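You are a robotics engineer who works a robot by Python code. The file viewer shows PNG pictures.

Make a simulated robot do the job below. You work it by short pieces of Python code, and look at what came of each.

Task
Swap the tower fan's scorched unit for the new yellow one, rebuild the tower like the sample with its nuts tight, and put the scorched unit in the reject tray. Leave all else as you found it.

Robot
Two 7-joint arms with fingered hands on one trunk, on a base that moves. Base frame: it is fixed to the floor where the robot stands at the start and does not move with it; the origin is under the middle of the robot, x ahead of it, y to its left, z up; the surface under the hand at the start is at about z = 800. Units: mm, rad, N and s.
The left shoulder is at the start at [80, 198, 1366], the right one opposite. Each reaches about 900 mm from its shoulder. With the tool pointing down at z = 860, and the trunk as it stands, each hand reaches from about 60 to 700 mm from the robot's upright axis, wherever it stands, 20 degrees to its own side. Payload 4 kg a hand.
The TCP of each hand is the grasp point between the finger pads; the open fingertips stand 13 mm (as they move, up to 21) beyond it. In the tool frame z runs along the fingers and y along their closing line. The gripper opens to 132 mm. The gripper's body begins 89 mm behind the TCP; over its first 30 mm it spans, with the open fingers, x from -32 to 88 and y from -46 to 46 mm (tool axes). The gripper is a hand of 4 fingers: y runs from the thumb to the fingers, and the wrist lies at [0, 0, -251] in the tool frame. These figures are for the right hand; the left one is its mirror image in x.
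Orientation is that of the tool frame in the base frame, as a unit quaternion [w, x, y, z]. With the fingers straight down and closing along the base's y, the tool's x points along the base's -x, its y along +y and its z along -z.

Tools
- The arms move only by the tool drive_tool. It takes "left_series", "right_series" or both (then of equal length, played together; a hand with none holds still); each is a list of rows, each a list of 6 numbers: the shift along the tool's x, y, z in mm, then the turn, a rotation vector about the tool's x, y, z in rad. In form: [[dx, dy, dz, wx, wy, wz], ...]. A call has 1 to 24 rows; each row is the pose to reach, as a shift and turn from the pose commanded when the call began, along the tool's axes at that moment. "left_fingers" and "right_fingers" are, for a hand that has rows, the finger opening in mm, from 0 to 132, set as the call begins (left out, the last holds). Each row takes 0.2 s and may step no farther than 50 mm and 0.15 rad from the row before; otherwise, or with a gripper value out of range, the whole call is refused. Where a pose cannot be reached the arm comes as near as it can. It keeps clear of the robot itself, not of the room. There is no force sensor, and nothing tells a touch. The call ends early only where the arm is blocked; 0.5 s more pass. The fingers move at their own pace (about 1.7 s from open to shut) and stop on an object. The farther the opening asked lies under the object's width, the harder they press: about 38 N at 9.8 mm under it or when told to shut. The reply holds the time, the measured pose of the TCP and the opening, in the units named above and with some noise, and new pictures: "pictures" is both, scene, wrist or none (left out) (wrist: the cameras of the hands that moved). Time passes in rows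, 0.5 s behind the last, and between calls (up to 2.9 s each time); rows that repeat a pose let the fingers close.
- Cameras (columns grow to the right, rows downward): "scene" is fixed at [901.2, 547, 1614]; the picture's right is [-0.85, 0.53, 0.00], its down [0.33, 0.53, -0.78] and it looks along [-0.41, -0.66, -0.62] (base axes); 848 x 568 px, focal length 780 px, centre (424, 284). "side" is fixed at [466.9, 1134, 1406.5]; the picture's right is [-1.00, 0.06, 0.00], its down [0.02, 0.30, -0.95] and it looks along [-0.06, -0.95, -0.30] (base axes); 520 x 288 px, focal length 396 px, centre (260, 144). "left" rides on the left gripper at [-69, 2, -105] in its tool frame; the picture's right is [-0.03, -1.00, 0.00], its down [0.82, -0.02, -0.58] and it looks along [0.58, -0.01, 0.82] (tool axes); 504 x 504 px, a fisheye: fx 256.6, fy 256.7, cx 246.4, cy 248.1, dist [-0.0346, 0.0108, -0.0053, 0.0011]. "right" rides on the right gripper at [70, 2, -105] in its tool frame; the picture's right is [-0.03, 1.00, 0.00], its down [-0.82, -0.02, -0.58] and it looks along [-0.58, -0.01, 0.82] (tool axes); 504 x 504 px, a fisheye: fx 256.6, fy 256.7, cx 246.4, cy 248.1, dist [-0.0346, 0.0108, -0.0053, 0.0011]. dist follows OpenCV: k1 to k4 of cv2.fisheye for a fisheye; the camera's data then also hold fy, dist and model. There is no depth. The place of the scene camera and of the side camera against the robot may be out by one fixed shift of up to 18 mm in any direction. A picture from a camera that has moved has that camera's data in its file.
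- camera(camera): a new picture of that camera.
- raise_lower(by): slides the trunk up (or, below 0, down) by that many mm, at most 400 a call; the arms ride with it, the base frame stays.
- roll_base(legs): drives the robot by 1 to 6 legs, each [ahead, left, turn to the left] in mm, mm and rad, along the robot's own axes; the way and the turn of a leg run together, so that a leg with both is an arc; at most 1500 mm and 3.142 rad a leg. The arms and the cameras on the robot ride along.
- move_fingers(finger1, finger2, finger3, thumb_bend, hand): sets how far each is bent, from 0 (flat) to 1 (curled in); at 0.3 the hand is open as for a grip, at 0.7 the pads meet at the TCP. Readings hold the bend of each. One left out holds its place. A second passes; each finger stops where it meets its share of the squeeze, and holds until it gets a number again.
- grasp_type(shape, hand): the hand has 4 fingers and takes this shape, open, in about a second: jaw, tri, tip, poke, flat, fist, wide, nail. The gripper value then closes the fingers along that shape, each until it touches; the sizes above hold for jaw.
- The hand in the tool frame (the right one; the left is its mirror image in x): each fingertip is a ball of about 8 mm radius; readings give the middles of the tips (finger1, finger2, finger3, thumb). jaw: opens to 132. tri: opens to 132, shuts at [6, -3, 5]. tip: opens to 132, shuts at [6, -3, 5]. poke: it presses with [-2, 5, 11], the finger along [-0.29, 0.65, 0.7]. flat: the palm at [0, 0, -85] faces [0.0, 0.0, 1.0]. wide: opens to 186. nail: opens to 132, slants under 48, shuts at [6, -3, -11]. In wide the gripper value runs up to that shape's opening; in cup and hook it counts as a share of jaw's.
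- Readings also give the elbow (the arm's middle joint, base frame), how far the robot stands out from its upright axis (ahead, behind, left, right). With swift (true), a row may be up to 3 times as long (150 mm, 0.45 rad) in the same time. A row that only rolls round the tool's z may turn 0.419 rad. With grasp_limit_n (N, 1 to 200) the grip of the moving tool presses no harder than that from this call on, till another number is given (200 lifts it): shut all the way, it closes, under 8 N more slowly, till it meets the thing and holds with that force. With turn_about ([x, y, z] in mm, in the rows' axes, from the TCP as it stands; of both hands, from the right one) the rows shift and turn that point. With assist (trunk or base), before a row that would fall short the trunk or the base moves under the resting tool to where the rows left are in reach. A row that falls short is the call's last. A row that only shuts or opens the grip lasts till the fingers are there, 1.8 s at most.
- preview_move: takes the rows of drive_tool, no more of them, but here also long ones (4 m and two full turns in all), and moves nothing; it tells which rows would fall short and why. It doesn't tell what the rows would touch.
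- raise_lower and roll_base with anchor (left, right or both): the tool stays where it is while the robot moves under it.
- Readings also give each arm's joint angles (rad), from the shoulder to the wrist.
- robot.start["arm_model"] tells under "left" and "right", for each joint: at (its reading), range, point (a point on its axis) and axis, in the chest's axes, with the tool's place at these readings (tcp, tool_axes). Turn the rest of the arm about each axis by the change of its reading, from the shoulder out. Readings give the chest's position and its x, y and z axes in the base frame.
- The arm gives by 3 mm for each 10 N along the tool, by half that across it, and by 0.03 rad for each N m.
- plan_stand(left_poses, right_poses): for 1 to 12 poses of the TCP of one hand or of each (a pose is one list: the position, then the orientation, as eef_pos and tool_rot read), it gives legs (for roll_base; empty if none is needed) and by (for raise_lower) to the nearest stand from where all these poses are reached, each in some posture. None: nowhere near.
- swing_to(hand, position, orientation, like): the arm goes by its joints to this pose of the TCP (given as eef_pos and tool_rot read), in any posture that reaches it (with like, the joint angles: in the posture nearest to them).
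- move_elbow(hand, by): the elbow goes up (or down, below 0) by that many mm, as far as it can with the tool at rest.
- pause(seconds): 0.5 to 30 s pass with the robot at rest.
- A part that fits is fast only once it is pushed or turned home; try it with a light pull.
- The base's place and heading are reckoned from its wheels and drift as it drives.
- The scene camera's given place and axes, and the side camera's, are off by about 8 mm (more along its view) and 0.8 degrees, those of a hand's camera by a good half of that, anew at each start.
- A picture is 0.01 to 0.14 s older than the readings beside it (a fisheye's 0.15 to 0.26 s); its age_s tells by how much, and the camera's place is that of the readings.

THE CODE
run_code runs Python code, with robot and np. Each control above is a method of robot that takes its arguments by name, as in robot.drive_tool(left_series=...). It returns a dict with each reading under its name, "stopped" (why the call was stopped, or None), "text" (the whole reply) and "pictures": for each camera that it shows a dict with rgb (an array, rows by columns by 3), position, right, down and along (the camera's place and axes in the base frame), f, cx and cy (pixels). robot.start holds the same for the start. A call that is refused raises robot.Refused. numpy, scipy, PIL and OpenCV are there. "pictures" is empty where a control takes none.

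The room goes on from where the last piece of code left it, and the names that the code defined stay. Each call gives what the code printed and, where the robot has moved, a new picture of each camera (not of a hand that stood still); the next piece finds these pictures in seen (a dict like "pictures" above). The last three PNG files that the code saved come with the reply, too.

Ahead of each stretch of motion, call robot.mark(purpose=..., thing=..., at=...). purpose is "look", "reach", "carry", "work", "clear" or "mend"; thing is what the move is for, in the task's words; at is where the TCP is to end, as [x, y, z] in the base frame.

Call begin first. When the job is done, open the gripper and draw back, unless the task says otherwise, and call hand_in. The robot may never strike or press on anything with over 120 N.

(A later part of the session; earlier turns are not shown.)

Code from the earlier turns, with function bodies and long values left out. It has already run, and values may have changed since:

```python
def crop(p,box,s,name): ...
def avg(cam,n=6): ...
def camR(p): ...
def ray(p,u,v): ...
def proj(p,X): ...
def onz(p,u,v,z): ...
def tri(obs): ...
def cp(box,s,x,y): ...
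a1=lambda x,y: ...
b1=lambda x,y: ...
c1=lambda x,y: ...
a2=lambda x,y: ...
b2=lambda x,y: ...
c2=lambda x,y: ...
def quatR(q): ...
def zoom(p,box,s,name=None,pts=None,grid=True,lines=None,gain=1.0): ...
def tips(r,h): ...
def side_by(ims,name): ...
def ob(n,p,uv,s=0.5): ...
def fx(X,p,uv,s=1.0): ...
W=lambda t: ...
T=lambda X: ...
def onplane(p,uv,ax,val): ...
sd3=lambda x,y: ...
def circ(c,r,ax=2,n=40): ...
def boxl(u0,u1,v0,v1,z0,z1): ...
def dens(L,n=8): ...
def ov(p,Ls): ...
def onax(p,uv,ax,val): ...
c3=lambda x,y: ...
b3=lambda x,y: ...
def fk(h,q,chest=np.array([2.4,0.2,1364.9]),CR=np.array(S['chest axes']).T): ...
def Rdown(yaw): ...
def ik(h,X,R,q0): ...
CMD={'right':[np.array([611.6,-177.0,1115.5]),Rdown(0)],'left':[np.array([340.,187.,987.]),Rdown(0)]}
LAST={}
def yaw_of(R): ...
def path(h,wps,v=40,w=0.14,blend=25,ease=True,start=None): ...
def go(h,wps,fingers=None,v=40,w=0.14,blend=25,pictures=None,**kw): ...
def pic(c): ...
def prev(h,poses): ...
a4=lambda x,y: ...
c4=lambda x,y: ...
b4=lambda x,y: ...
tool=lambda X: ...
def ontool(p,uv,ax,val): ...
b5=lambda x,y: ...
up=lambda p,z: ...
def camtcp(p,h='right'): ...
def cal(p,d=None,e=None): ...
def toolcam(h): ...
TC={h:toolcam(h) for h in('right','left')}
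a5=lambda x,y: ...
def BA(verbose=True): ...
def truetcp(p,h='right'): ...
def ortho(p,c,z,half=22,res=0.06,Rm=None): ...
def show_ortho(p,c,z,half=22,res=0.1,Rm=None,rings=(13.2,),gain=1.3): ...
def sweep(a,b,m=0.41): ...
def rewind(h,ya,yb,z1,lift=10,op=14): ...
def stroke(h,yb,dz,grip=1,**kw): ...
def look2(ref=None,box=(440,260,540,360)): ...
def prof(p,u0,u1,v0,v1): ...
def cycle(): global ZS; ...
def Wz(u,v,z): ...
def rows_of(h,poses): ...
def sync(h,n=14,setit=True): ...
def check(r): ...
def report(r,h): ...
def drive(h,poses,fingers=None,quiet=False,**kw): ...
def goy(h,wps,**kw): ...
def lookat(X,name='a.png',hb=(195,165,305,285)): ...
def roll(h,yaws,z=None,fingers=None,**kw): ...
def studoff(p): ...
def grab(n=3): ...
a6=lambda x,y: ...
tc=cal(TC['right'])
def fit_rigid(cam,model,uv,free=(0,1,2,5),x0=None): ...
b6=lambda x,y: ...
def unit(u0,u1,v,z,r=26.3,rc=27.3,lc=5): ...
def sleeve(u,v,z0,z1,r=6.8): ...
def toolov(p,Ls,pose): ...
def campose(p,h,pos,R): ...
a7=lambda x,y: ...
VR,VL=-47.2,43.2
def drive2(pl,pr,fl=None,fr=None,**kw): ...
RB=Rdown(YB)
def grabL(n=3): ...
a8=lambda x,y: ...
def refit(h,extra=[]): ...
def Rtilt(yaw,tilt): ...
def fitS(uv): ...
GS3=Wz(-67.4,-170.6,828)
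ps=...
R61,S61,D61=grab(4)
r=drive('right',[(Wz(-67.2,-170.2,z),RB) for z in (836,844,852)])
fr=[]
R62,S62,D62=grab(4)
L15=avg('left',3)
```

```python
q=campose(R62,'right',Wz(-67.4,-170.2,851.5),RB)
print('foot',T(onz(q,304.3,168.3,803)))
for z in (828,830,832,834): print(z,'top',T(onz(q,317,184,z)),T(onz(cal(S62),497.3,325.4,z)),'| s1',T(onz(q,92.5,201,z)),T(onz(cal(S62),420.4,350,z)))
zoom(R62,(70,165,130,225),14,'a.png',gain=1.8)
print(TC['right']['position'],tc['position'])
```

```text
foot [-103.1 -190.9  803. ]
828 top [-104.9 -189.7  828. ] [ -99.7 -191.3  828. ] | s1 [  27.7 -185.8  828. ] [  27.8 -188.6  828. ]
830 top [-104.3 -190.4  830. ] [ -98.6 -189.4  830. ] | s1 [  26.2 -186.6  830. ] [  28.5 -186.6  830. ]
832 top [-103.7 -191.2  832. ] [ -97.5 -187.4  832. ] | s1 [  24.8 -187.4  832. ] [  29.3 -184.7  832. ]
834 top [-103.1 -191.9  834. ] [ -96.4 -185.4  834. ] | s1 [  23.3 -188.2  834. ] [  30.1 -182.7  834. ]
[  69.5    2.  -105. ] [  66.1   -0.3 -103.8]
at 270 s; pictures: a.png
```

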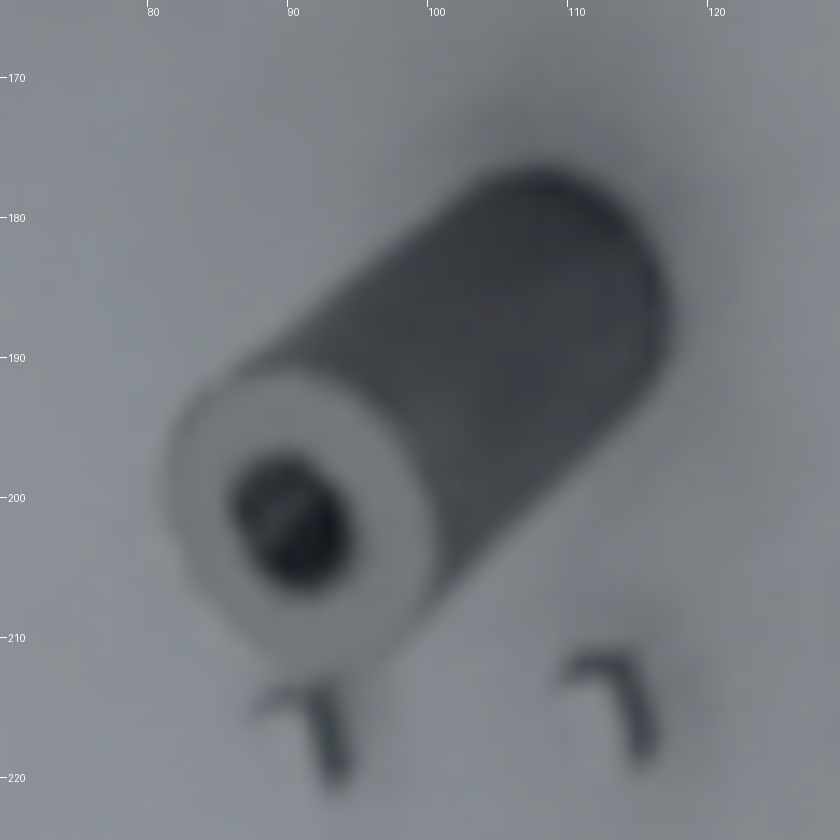

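```python
robot.mark(purpose='mend',thing='sleeve',at=Wz(-67.2,-170.2,866).tolist())
r=drive('right',[(Wz(-67.2,-170.2,z),RB) for z in (855,860,866)])
R63,S63,D63=grab(4)
zoom(R63,(190,130,350,250),7,'b.png',gain=1.8)
print(r['right_fingertips'],r['right_bend'])
```

```text
right t=270.6 T [ -66.5 -170.2  865.3] cmdT [ -67.2 -170.2  866. ] rot err [0. 3. 1.] yaw 1.42 w 21.8 q [-0.18, -0.55, 0.88, 1.27, 2.5, 1.96, -0.3] stopped: None
   chest z 1432.9
[[17.3, 19.9, 5.8], [-17.6, 19.0, 5.0], [-18.4, -19.1, 5.1], [18.6, -19.4, 5.5]] [0.63, 0.64, 0.64, 0.63]
at 271 s; pictures: scene, right, side, b.png
```

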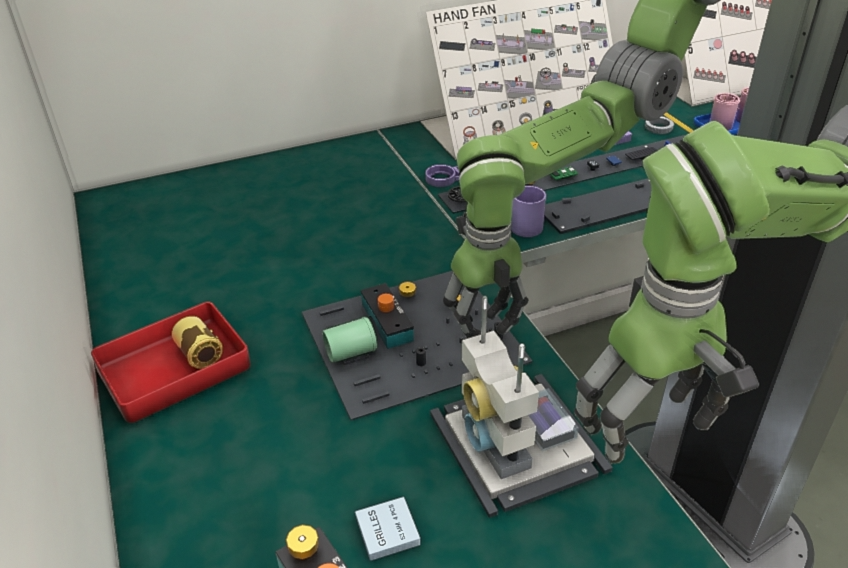

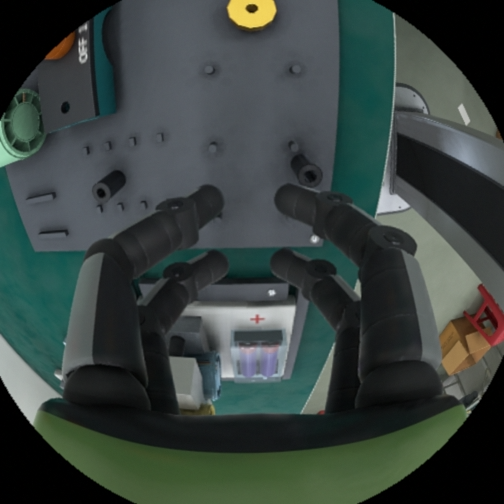

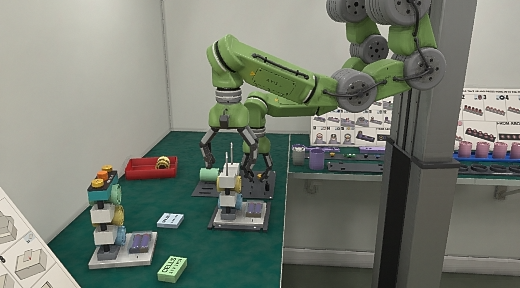

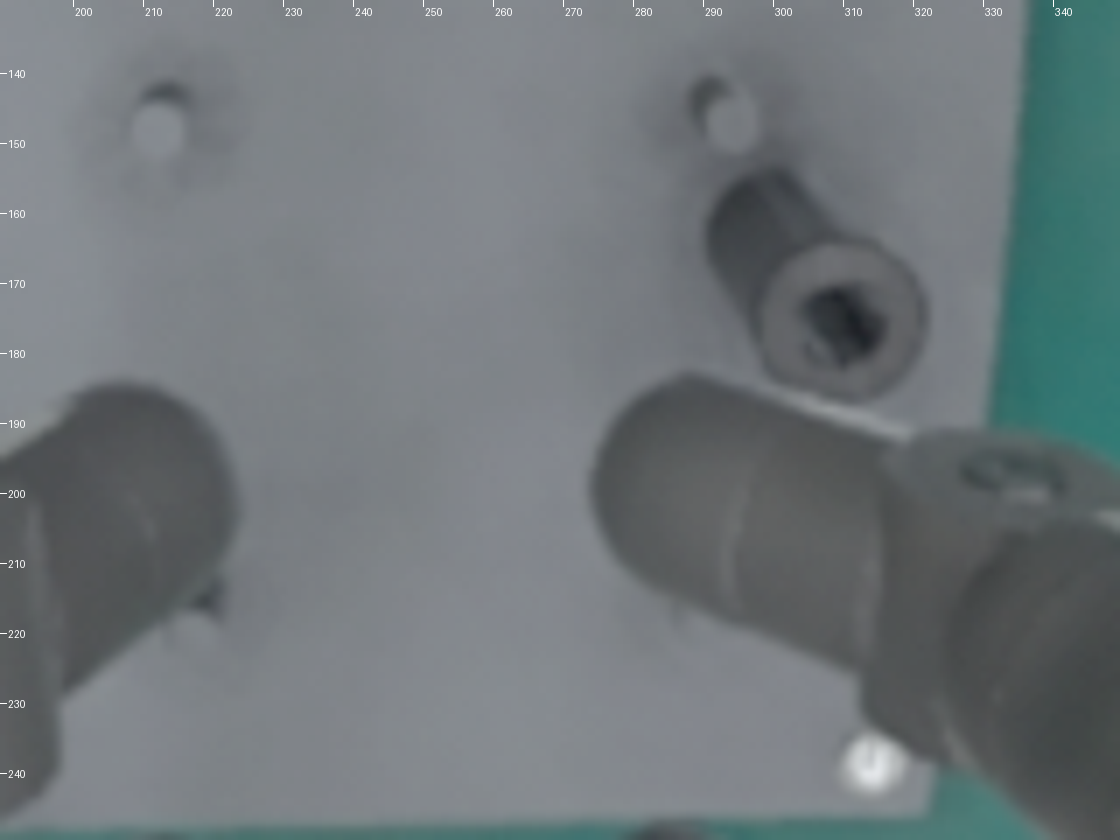

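```python
q=campose(R63,'right',*CMD['right'])
s=T(onz(q,309.9,175.3,831)); print(s,T(onz(q,298.3,162,803)))
GS3=Wz(s[0],s[1]+19.2,828)
robot.mark(purpose='reach',thing='sleeve',at=GS3.tolist())
r=go('right',[(up(GS3,38),RB),(up(GS3,25),RB)],fingers=34,v=18,blend=8)
R64,S64,D64=grab(4)
zoom(R64,(190,150,310,250),8,'b.png',gain=1.8)
print(r['right_fingertips'],r['right_bend'],r['right_elbow'])
```

```text
[-103.3 -190.8  831. ] [-101.9 -191.   803. ]
right hand would fall short: row 15, 16, 17 (row 15: joint 5 at its end (1 is at the shoulder); short by 18.0 mm and 0.0 rad; the last pose is in reach with the trunk moved by -100.0 mm; with assist the robot looks for a place from which the rows are in reach)
right fingertips at the last pose, as now bent (base frame): [[348.0, -154.0, 568.0], [355.0, -119.0, 569.0], [392.0, -125.0, 569.0], [386.0, -161.0, 569.0]]
Traceback (most recent call last):
  File "code107", line 5, in <module>
    r=go('right',[(up(GS3,38),RB),(up(GS3,25),RB)],fingers=34,v=18,blend=8)
  File "code10", line 38, in go
    r=drive(h,[ps[j] for j in ch],fingers if i==0 else None,**kk)
  File "code30", line 6, in drive
    if not t.startswith('every row is in reach') and not kw.get('assist'): print(t); raise RuntimeError('preview')
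                                                                                     ^^^^^^^^^^^^^^^^^^^^^^^^^^^^^
RuntimeError: preview
at 271 s; pictures: scene, side
```

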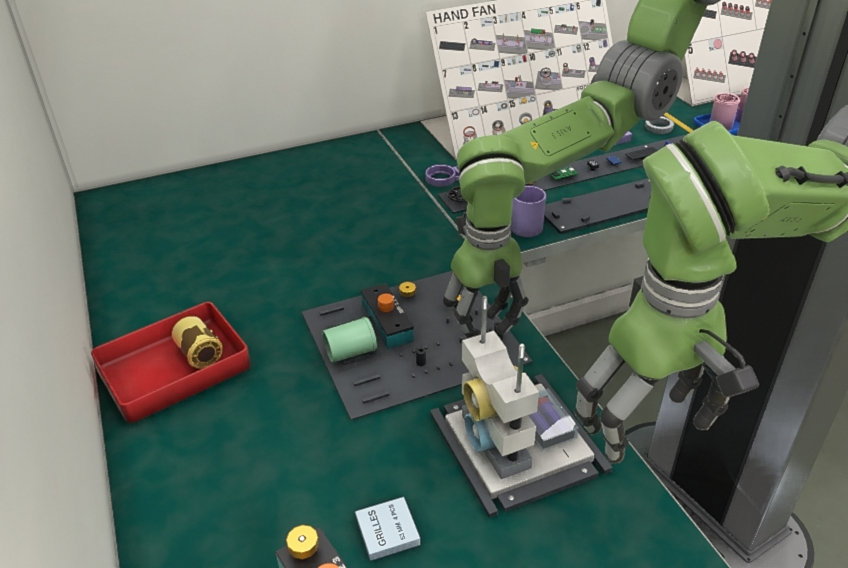

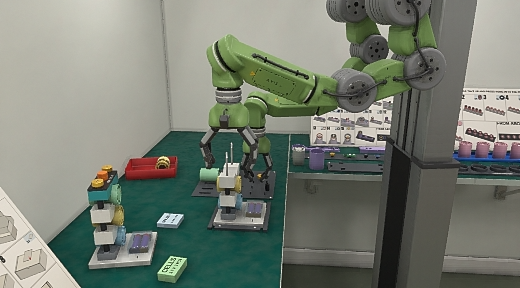

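```python
_drive0=drive
def drive(h,poses,fingers=None,quiet=False,**kw):
    zs=[p[0][2] for p in poses]
    assert min(zs)>816 and max(zs)<1200, ('z guard',min(zs),max(zs))
    return _drive0(h,poses,fingers,quiet,**kw)
print(up(GS3,866))
ps=path('right',[(up(GS3,866),RB),(up(GS3,853),RB)],v=18,blend=8); print([T(p[0]).round(1).tolist() for p in ps])
r=drive('right',ps,fingers=34)
R64,S64,D64=grab(4)
zoom(R64,(190,150,310,250),8,'b.png',gain=1.8)
print(r['right_fingertips'],r['right_bend'],r['right_elbow'])
```

```text
[ 347.4 -136.7  866. ]
[[-74.0, -170.5, 866.0], [-87.7, -171.0, 866.0], [-100.2, -171.5, 864.8], [-103.3, -171.6, 858.0], [-103.3, -171.6, 853.0]]
right t=271.9 T [-103.1 -171.4  852.5] cmdT [-103.3 -171.6  853. ] rot err [0. 3. 1.] yaw 1.42 w 32.9 q [-0.23, -0.65, 0.85, 1.36, 2.52, 1.91, -0.23] stopped: None
   chest z 1431.8
[[17.5, 24.6, 5.9], [-18.1, 25.9, 5.2], [-18.1, -25.3, 4.9], [19.0, -25.1, 5.3]] [0.6, 0.6, 0.6, 0.6] [45.7, -206.2, 1141.7]
at 272 s; pictures: scene, right, side, b.png
```

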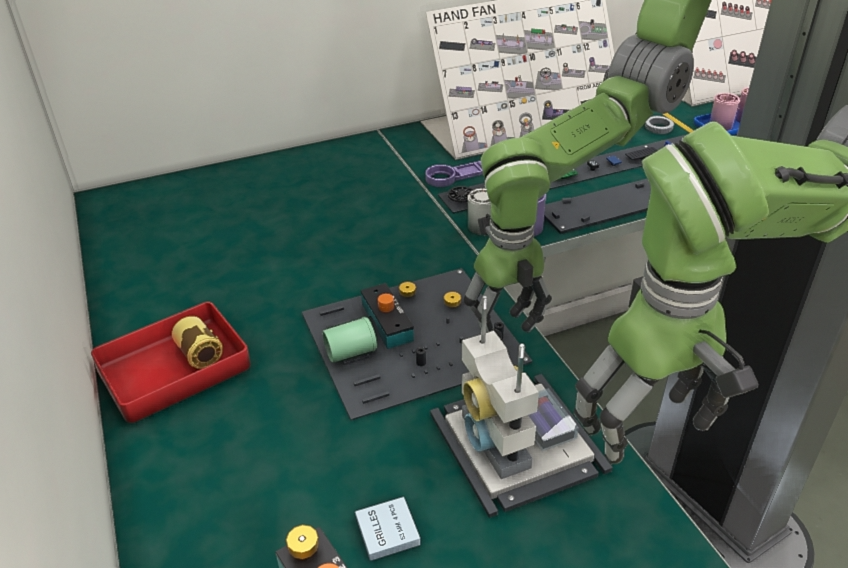

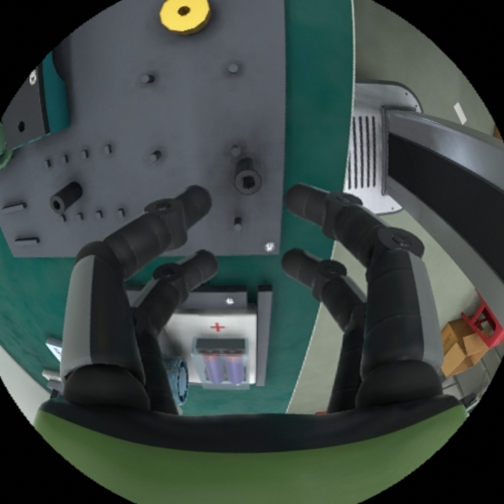

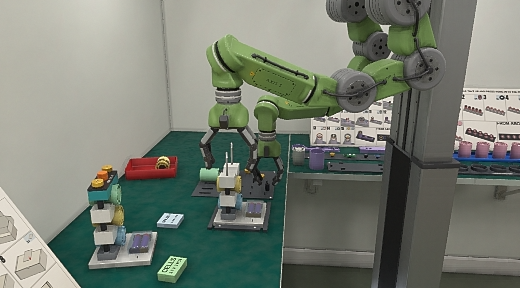

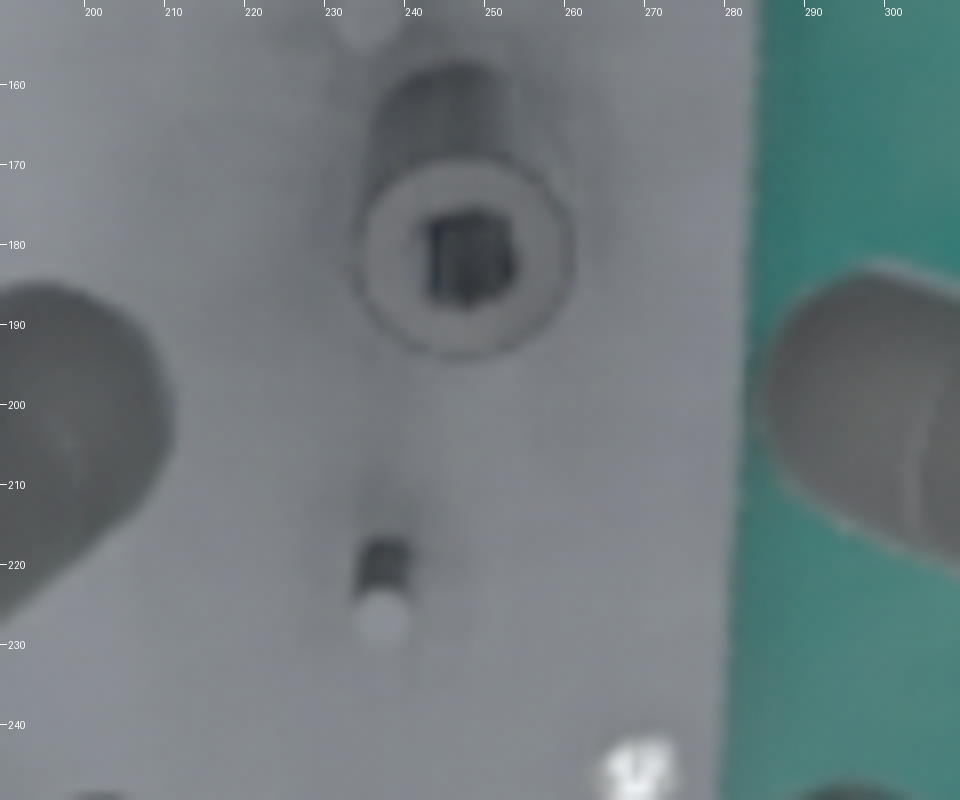

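```python
t=onz(tc,247.4,181.5,21.7); print(t)
GS3=Wz(-103.3-t[1],-171.6-(t[0]-19.0),828); print(T(GS3))
r=drive('right',[(up(GS3,z),RB) for z in (848,839,831,828)],fingers=28)
R65,S65,D65=grab(4)
zoom(R65,(190,160,310,260),8,'b.png',gain=1.8)
print(r['right_fingertips'],r['right_bend'])
```

```text
[21.3  0.  21.7]
[-103.3 -173.9  828. ]
right t=272.9 T [-103.7 -172.9  828.4] cmdT [-103.3 -173.9  828. ] rot err [0. 3. 1.] yaw 1.42 w 26.9 q [-0.22, -0.61, 0.79, 1.32, 2.57, 1.82, -0.2] stopped: None
   chest z 1431.8
[[18.4, 22.1, 5.1], [-18.2, 20.2, 4.7], [-16.9, -20.8, 4.3], [19.2, -22.2, 5.1]] [0.62, 0.62, 0.62, 0.62]
at 273 s; pictures: scene, right, side, b.png
```

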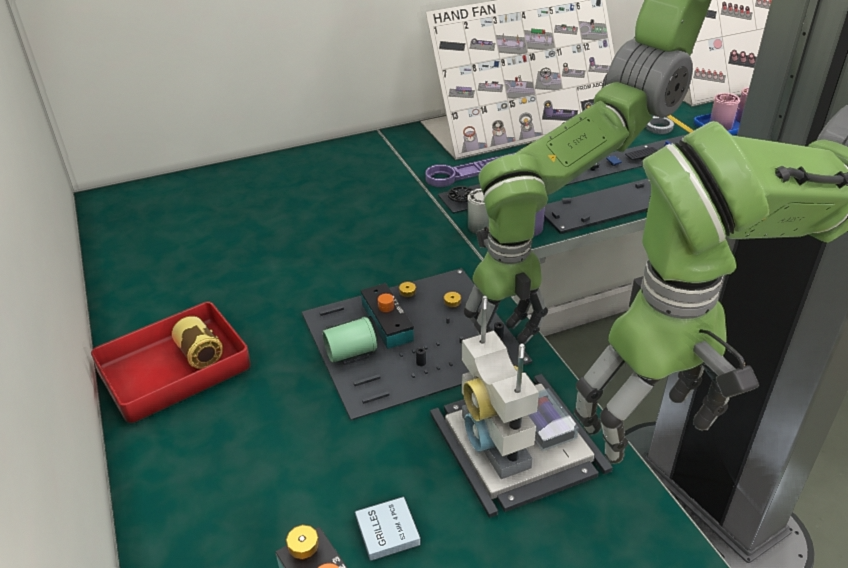

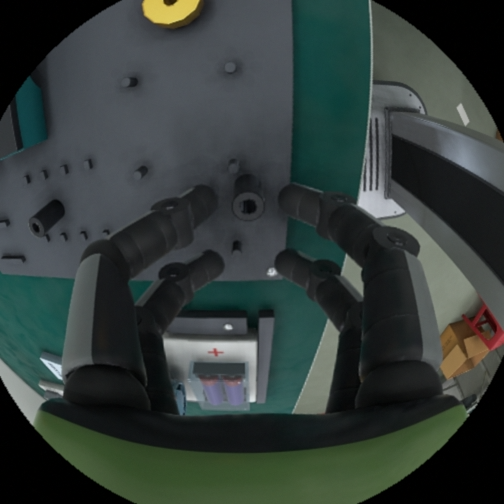

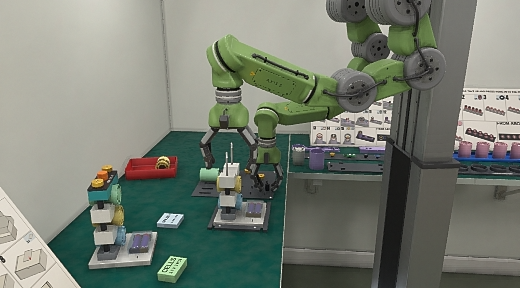

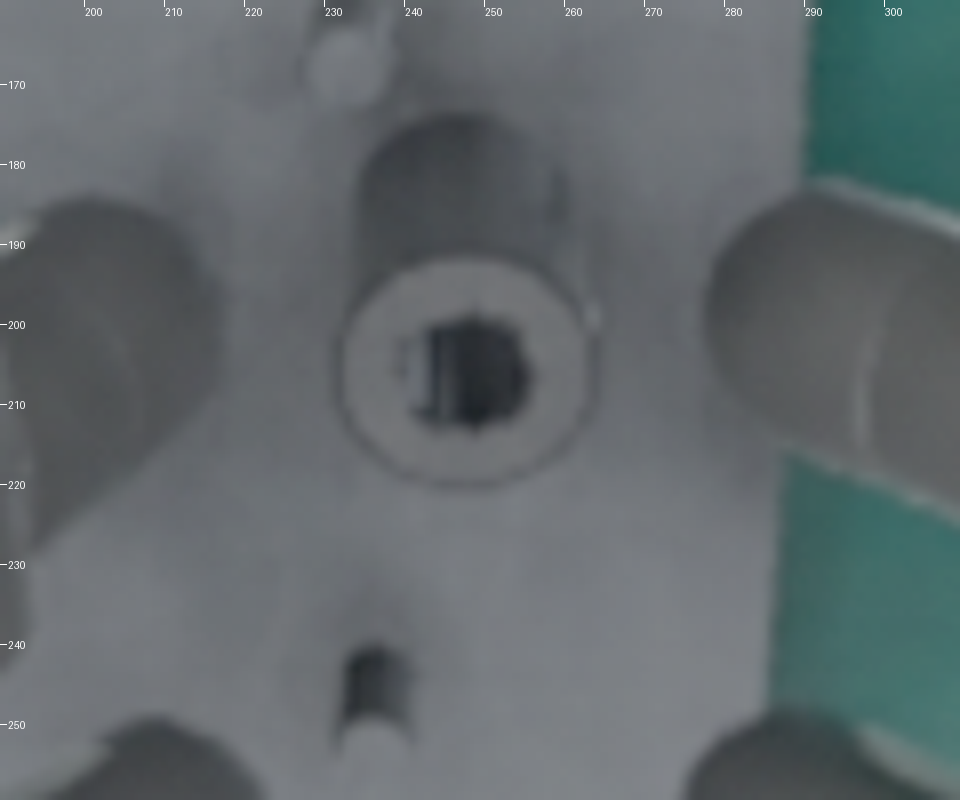

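```python
print(onz(tc,247.8,206,-2.5))
r=drive('right',[(GS3,RB)],fingers=6,grasp_limit_n=14)
R66,S66,D66=grab(4)
zoom(R66,(190,160,310,260),8,'b.png',gain=1.8)
print(r['right_fingertips'],r['right_bend'])
```

```text
[18.5 -0.1 -2.5]
right t=274.2 T [-103.7 -172.8  828.5] cmdT [-103.3 -173.9  828. ] rot err [0. 3. 1.] yaw 1.42 w 10.5 q [-0.22, -0.61, 0.79, 1.32, 2.57, 1.82, -0.2] stopped: None
   chest z 1431.8
[[17.8, 12.5, 4.3], [-18.7, 6.2, 1.8], [-18.1, -7.2, 2.6], [19.3, -12.4, 5.2]] [0.68, 0.72, 0.71, 0.66]
at 274 s; pictures: scene, right, side, b.png
```

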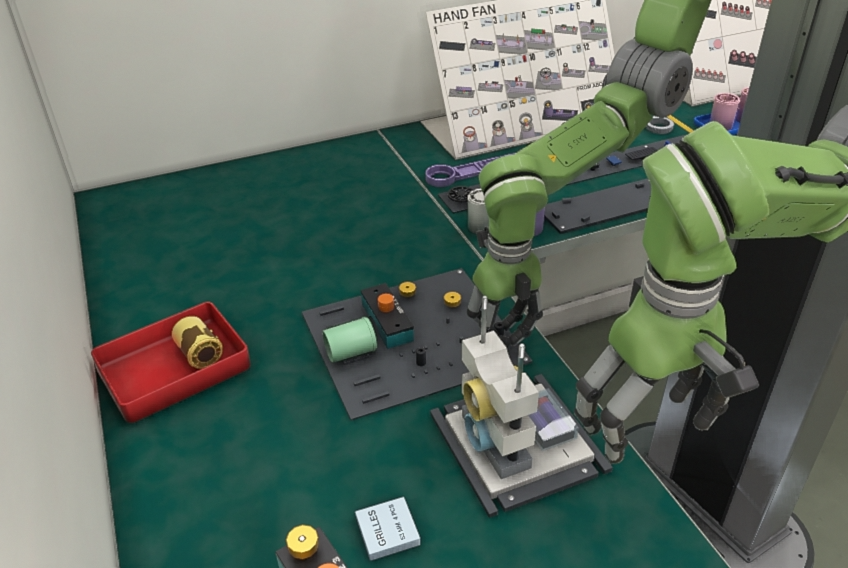

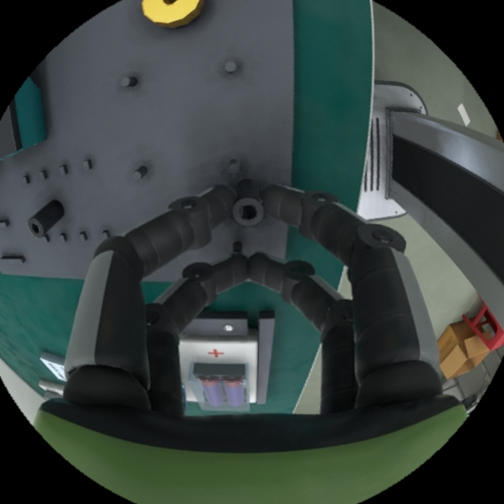

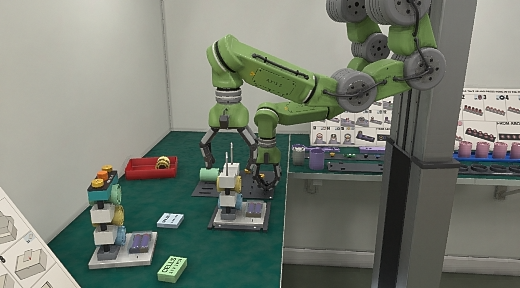

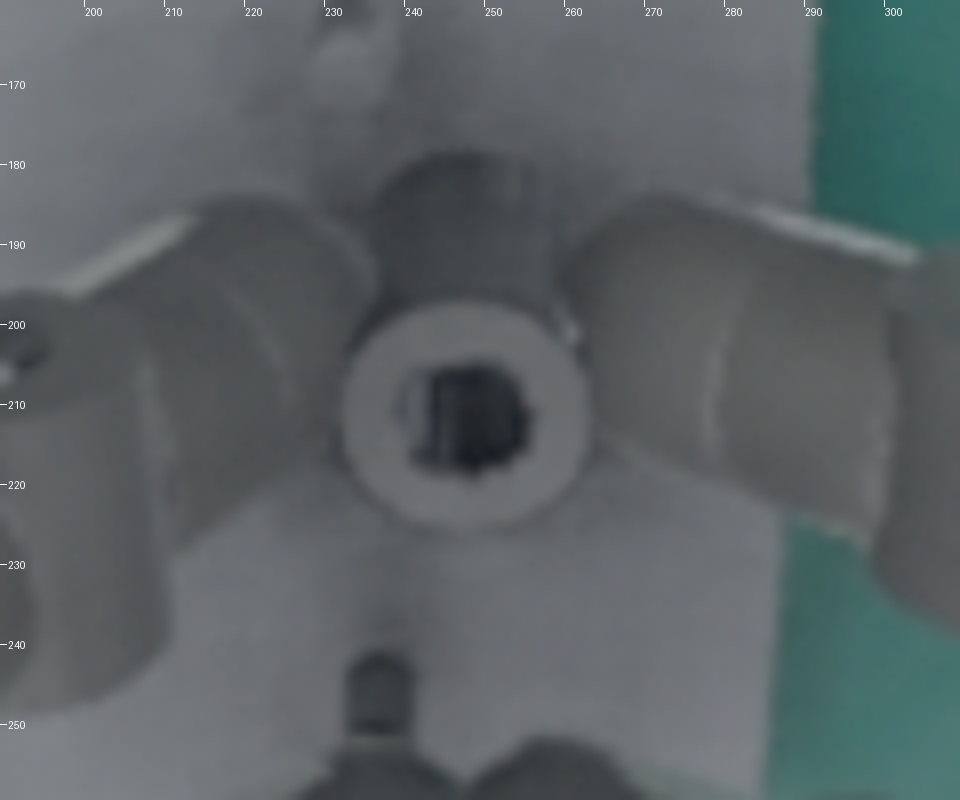

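```python
t=onz(tc,247.7,211.5,-2.3); print(t)
tg=Wz(0,VR+t[0],1060); print(VR,VL,T(tg))
robot.mark(purpose='carry',thing='sleeve',at=up(tg,980).tolist())
ps=path('right',[(up(GS3,868),RB),(Wz(-35,-165,930),RB),(Wz(-4,-115,1058),RB),(up(tg,1066),RB),(tg,RB)],v=32,blend=22); print([T(p[0]).round(0).tolist() for p in ps])
r=drive('right',ps)
R67,S67,D67=grab(4); L16=avg('left',3); L16['cam']='left'
zoom(R67,(200,150,300,250),9,'a.png',gain=1.8)
side_by([zoom(S67,(455,255,515,325),12,gain=1.5),zoom(L16,(240,345,300,405),12,gain=1.5)],'b.png')
print(r['right_fingertips'],r['right_bend'])
```

```text
[15.8 -0.1 -2.3]
-47.2 43.2 [  -0.   -31.4 1060. ]
[[-103.0, -174.0, 844.0], [-96.0, -173.0, 872.0], [-75.0, -170.0, 894.0], [-52.0, -167.0, 915.0], [-34.0, -161.0, 939.0], [-26.0, -151.0, 966.0], [-19.0, -139.0, 995.0], [-12.0, -128.0, 1024.0], [-6.0, -116.0, 1049.0], [-3.0, -90.0, 1060.0], [-1.0, -60.0, 1063.0], [-0.0, -37.0, 1065.0], [-0.0, -31.0, 1060.0]]
right t=277.5 T [   0.   -31.9 1060.3] cmdT [  -0.   -31.4 1060. ] rot err [0. 3. 1.] yaw 1.42 w 8.9 q [-0.44, -0.18, 1.28, 0.87, 2.07, 2.61, -0.48] stopped: None
   chest z 1431.8
[[17.8, 12.5, 4.3], [-18.5, 6.6, 2.5], [-18.1, -7.2, 2.6], [19.3, -12.4, 5.2]] [0.68, 0.72, 0.71, 0.67]
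at 277 s; pictures: scene, right, side, a.png, b.png
```

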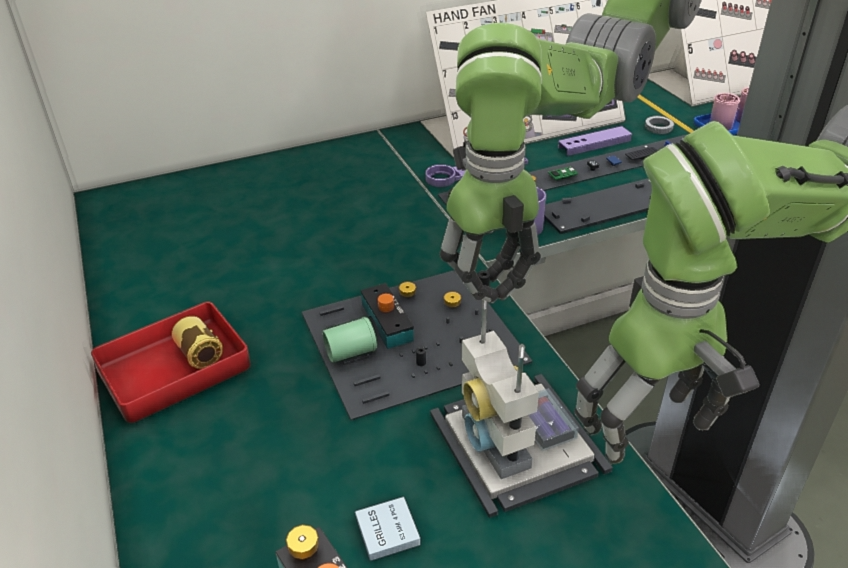

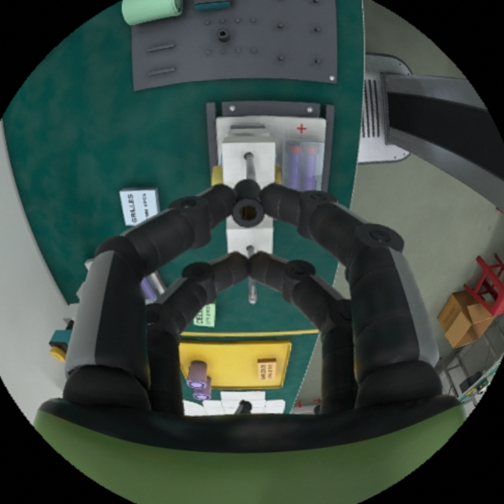

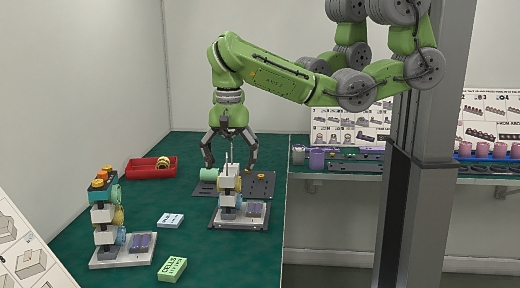

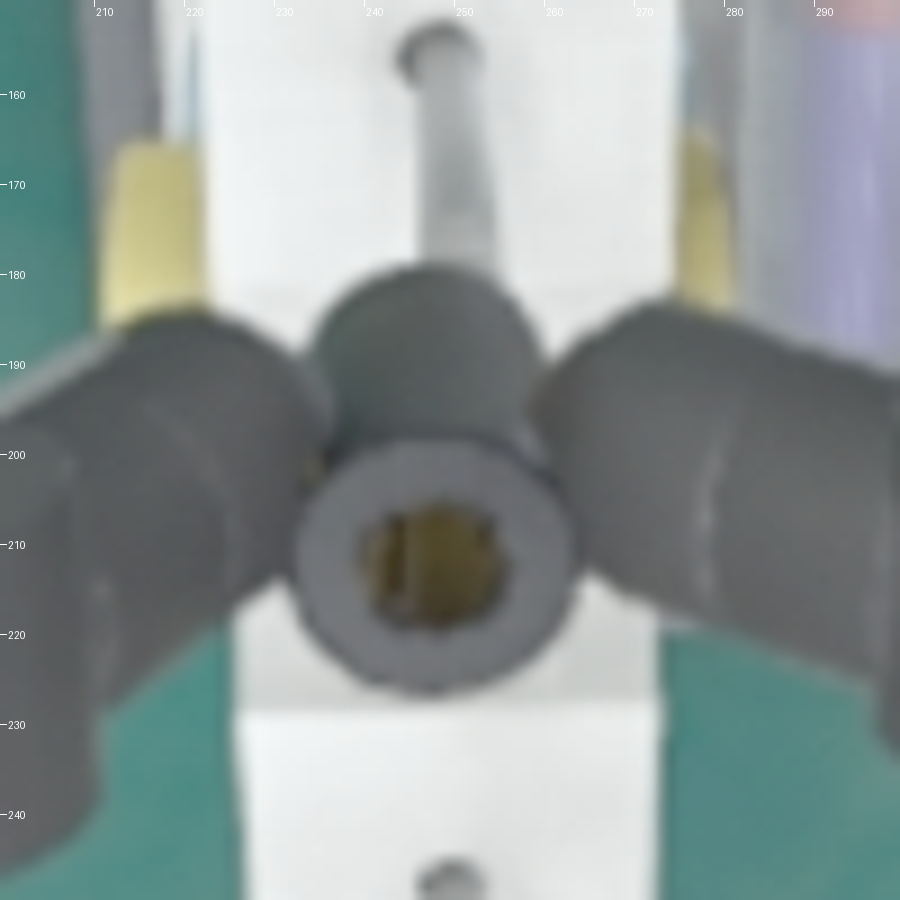

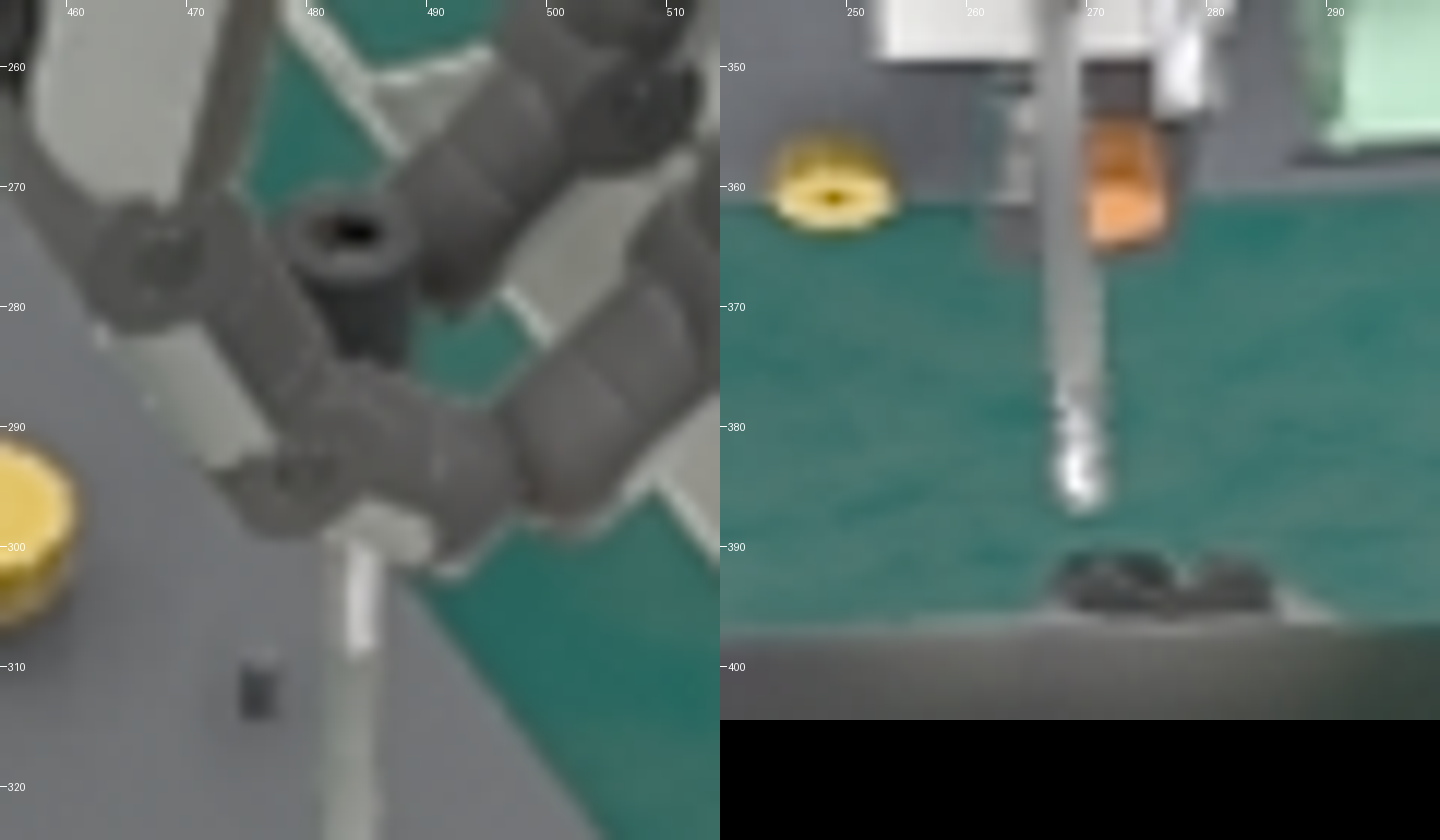

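```python
zoom(R67,(225,135,280,315),6,'a.png',gain=1.3)
def cedge(c,z,r):
    a=np.linspace(0,2*np.pi,60); return np.array([proj(tc,[c[0]+r*np.cos(t),c[1]+r*np.sin(t),z]) for t in a])
top=onz(tc,247.7,212.2,-2.0); print('top',top)
Ls=[cedge(top,-2,7.0),cedge(top,-2,3.6),cedge(top,25,7.0)]
rod=onz(tc,249.3,156.3,106.3); print('rod base',rod)
Ls+=[cedge(rod,106.3,3),cedge(rod,75,3),cedge(rod,50,3),cedge(rod,33,3)]
zoom(R67,(220,145,280,235),13,'b.png',gain=1.5,lines=Ls)
print('scene sleeve top',T(onz(cal(S67),483.6,273.7,1062.3)),'rod tips',T(onz(cal(S62),484.3,296.6,1027.3)),T(onz(cal(S62),521.4,344.8,1027.3)))
```

```text
top [15.3 -0.2 -2. ]
rod base [ 13.8   2.2 106.3]
scene sleeve top [   1.9  -47.2 1062.3] rod tips [  -0.2  -47.1 1027.3] [  -0.7   44.3 1027.3]
at 277 s; pictures: a.png, b.png
```

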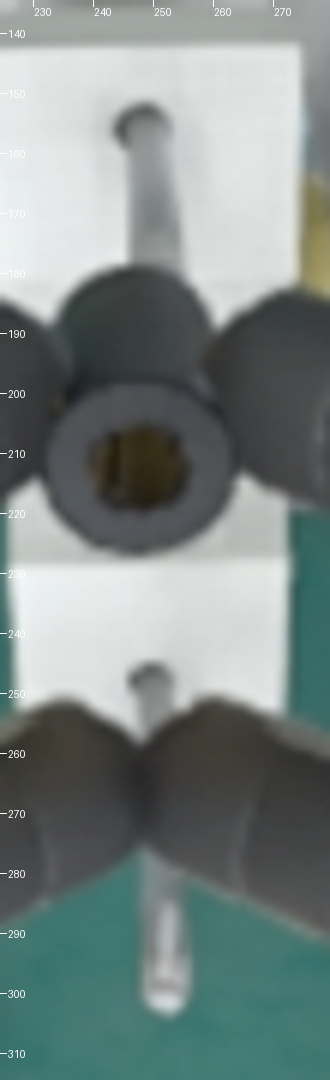

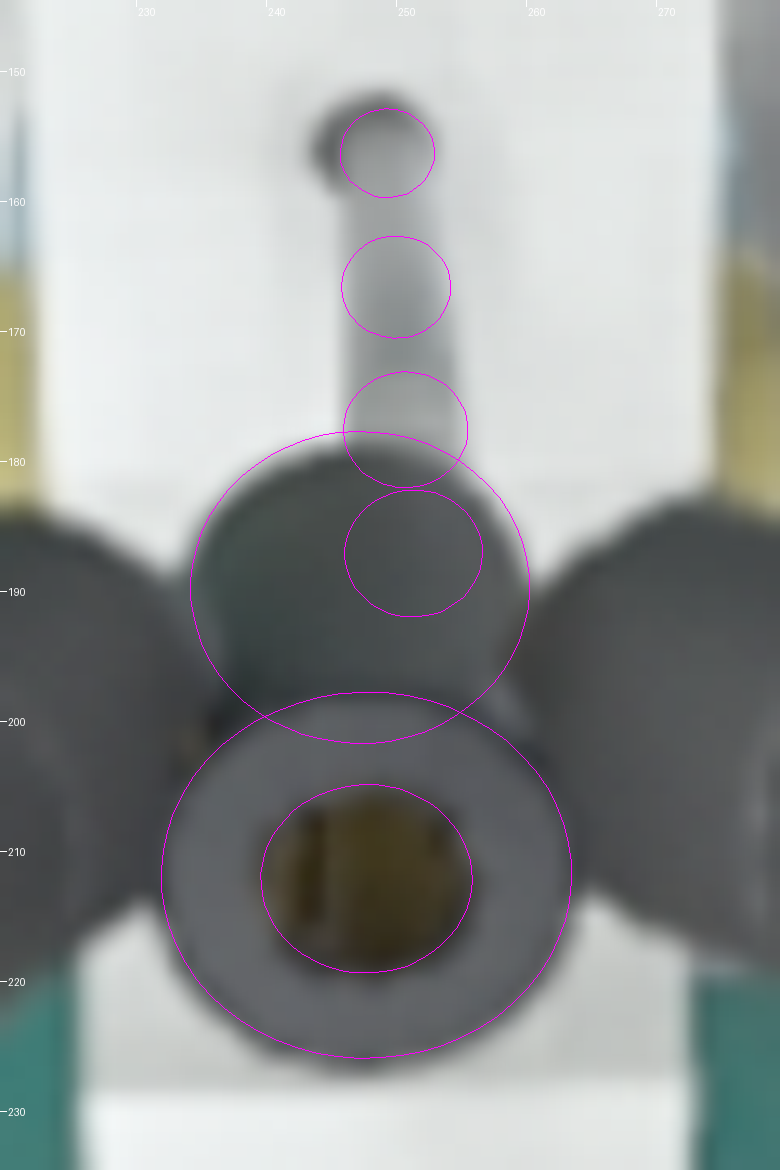

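```python
print(onz(tc,251.9,300.6,33),onz(tc,249.8,249.3,106.3))
tg=Wz(-2.0,-31.6,1055.5)
r=drive('right',[(Wz(-1.4,-31.5,1058.5),RB),(tg,RB)])
R68,S68,D68=grab(4)
rod=np.array([15,0,0]); Ls=[cedge(top,-2,7.0),cedge(top,25,7.0),cedge(rod,101.5,3),cedge(rod,70,3),cedge(rod,45,3),cedge([15-90.4,0],28.2,2),cedge([15-90.4,0],101.5,3)]
side_by([zoom(R68,(220,145,280,235),11,gain=1.5,lines=Ls),zoom(R68,(220,235,280,325),11,gain=1.5,lines=Ls)],'a.png')
zoom(S68,(455,255,515,325),12,'b.png',gain=1.5)
```

```text
[-77.1   2.   33. ] [-80.1   1.5 106.3]
right t=278.4 T [  -0.9  -32.  1054.8] cmdT [  -2.   -31.6 1055.5] rot err [0. 3. 1.] yaw 1.42 w 9.4 q [-0.44, -0.19, 1.27, 0.89, 2.08, 2.6, -0.47] stopped: None
   chest z 1433.0
at 278 s; pictures: scene, right, side, a.png, b.png
```

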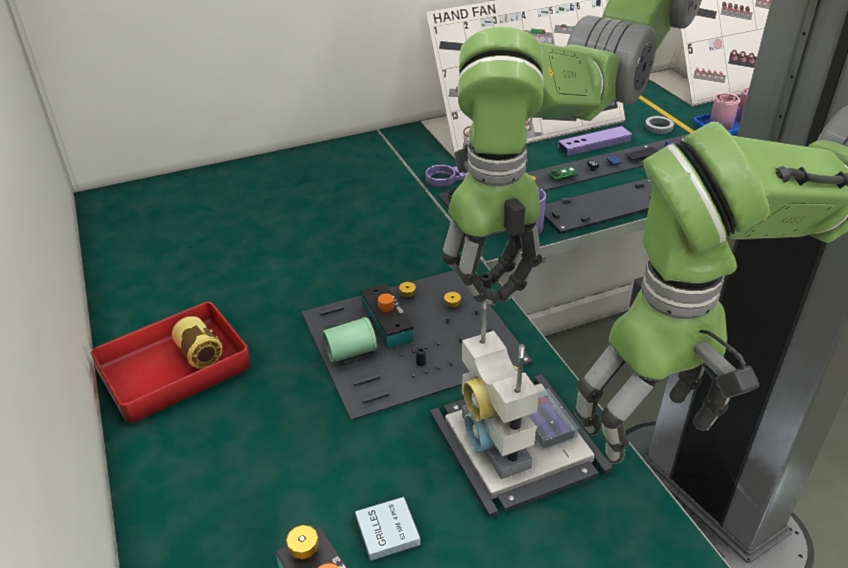

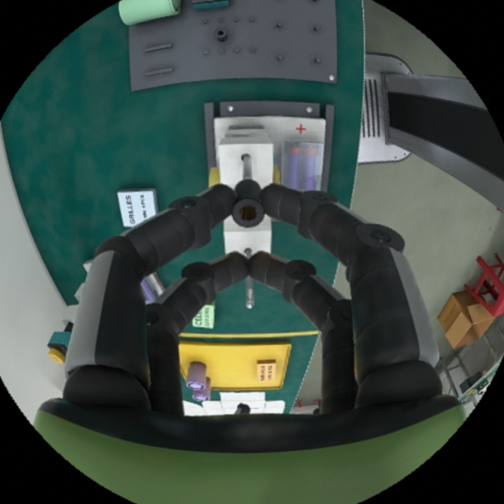

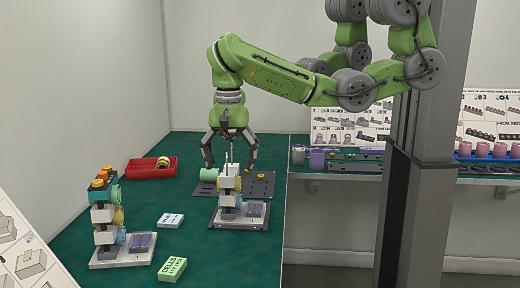

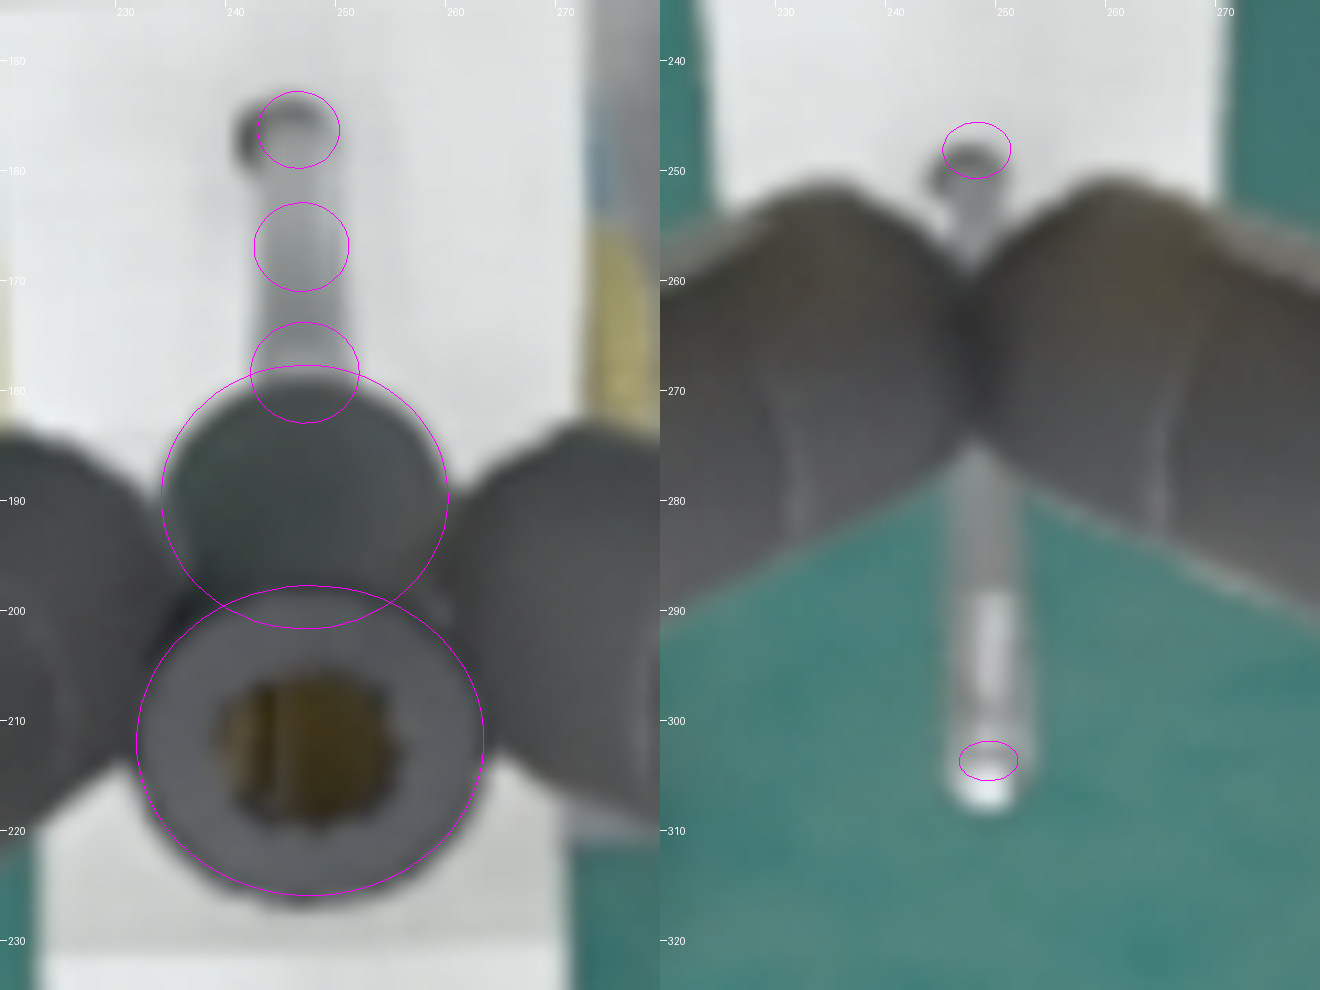

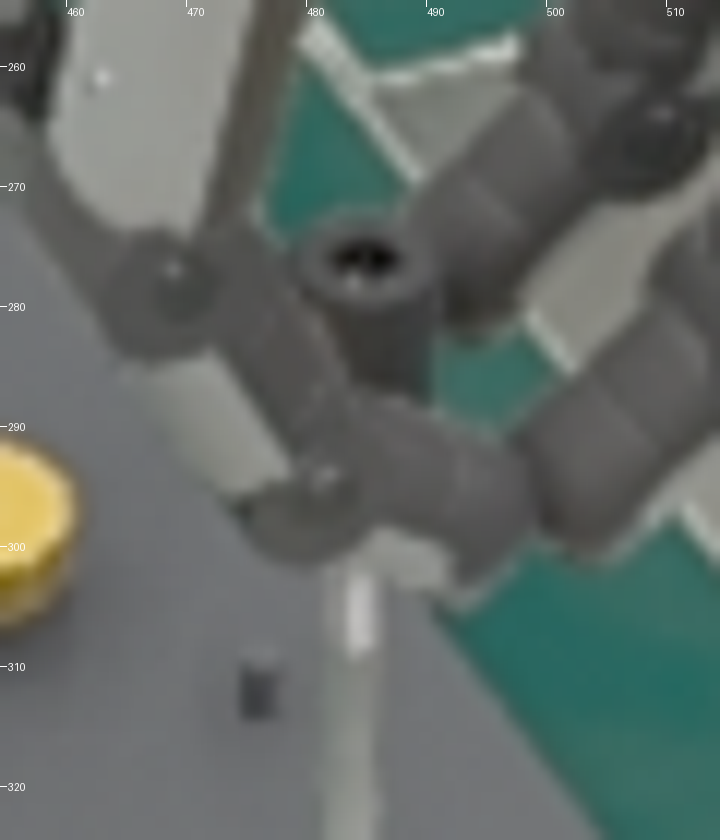

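```python
r=drive('right',[(Wz(-2,-30.9,z),RB) for z in (1054.5,1052.5,1050,1047,1044)])
R69,S69,D69=grab(4)
Ls=[cedge(top,-2,7.0),cedge(top,25,7.0),cedge(rod,90,3),cedge(rod,70,3),cedge(rod,45,3)]
side_by([zoom(R69,(220,145,280,235),11,gain=1.5,lines=Ls),zoom(S69,(455,255,515,325),12,gain=1.5)],'a.png')
```

```text
right t=279.6 T [  -1.5  -30.6 1043.8] cmdT [  -2.   -30.9 1044. ] rot err [-3.  3. -1.] yaw 1.41 w 9.4 q [-0.44, -0.18, 1.22, 0.92, 2.1, 2.57, -0.44] stopped: None
   chest z 1433.0
at 280 s; pictures: scene, right, side, a.png
```

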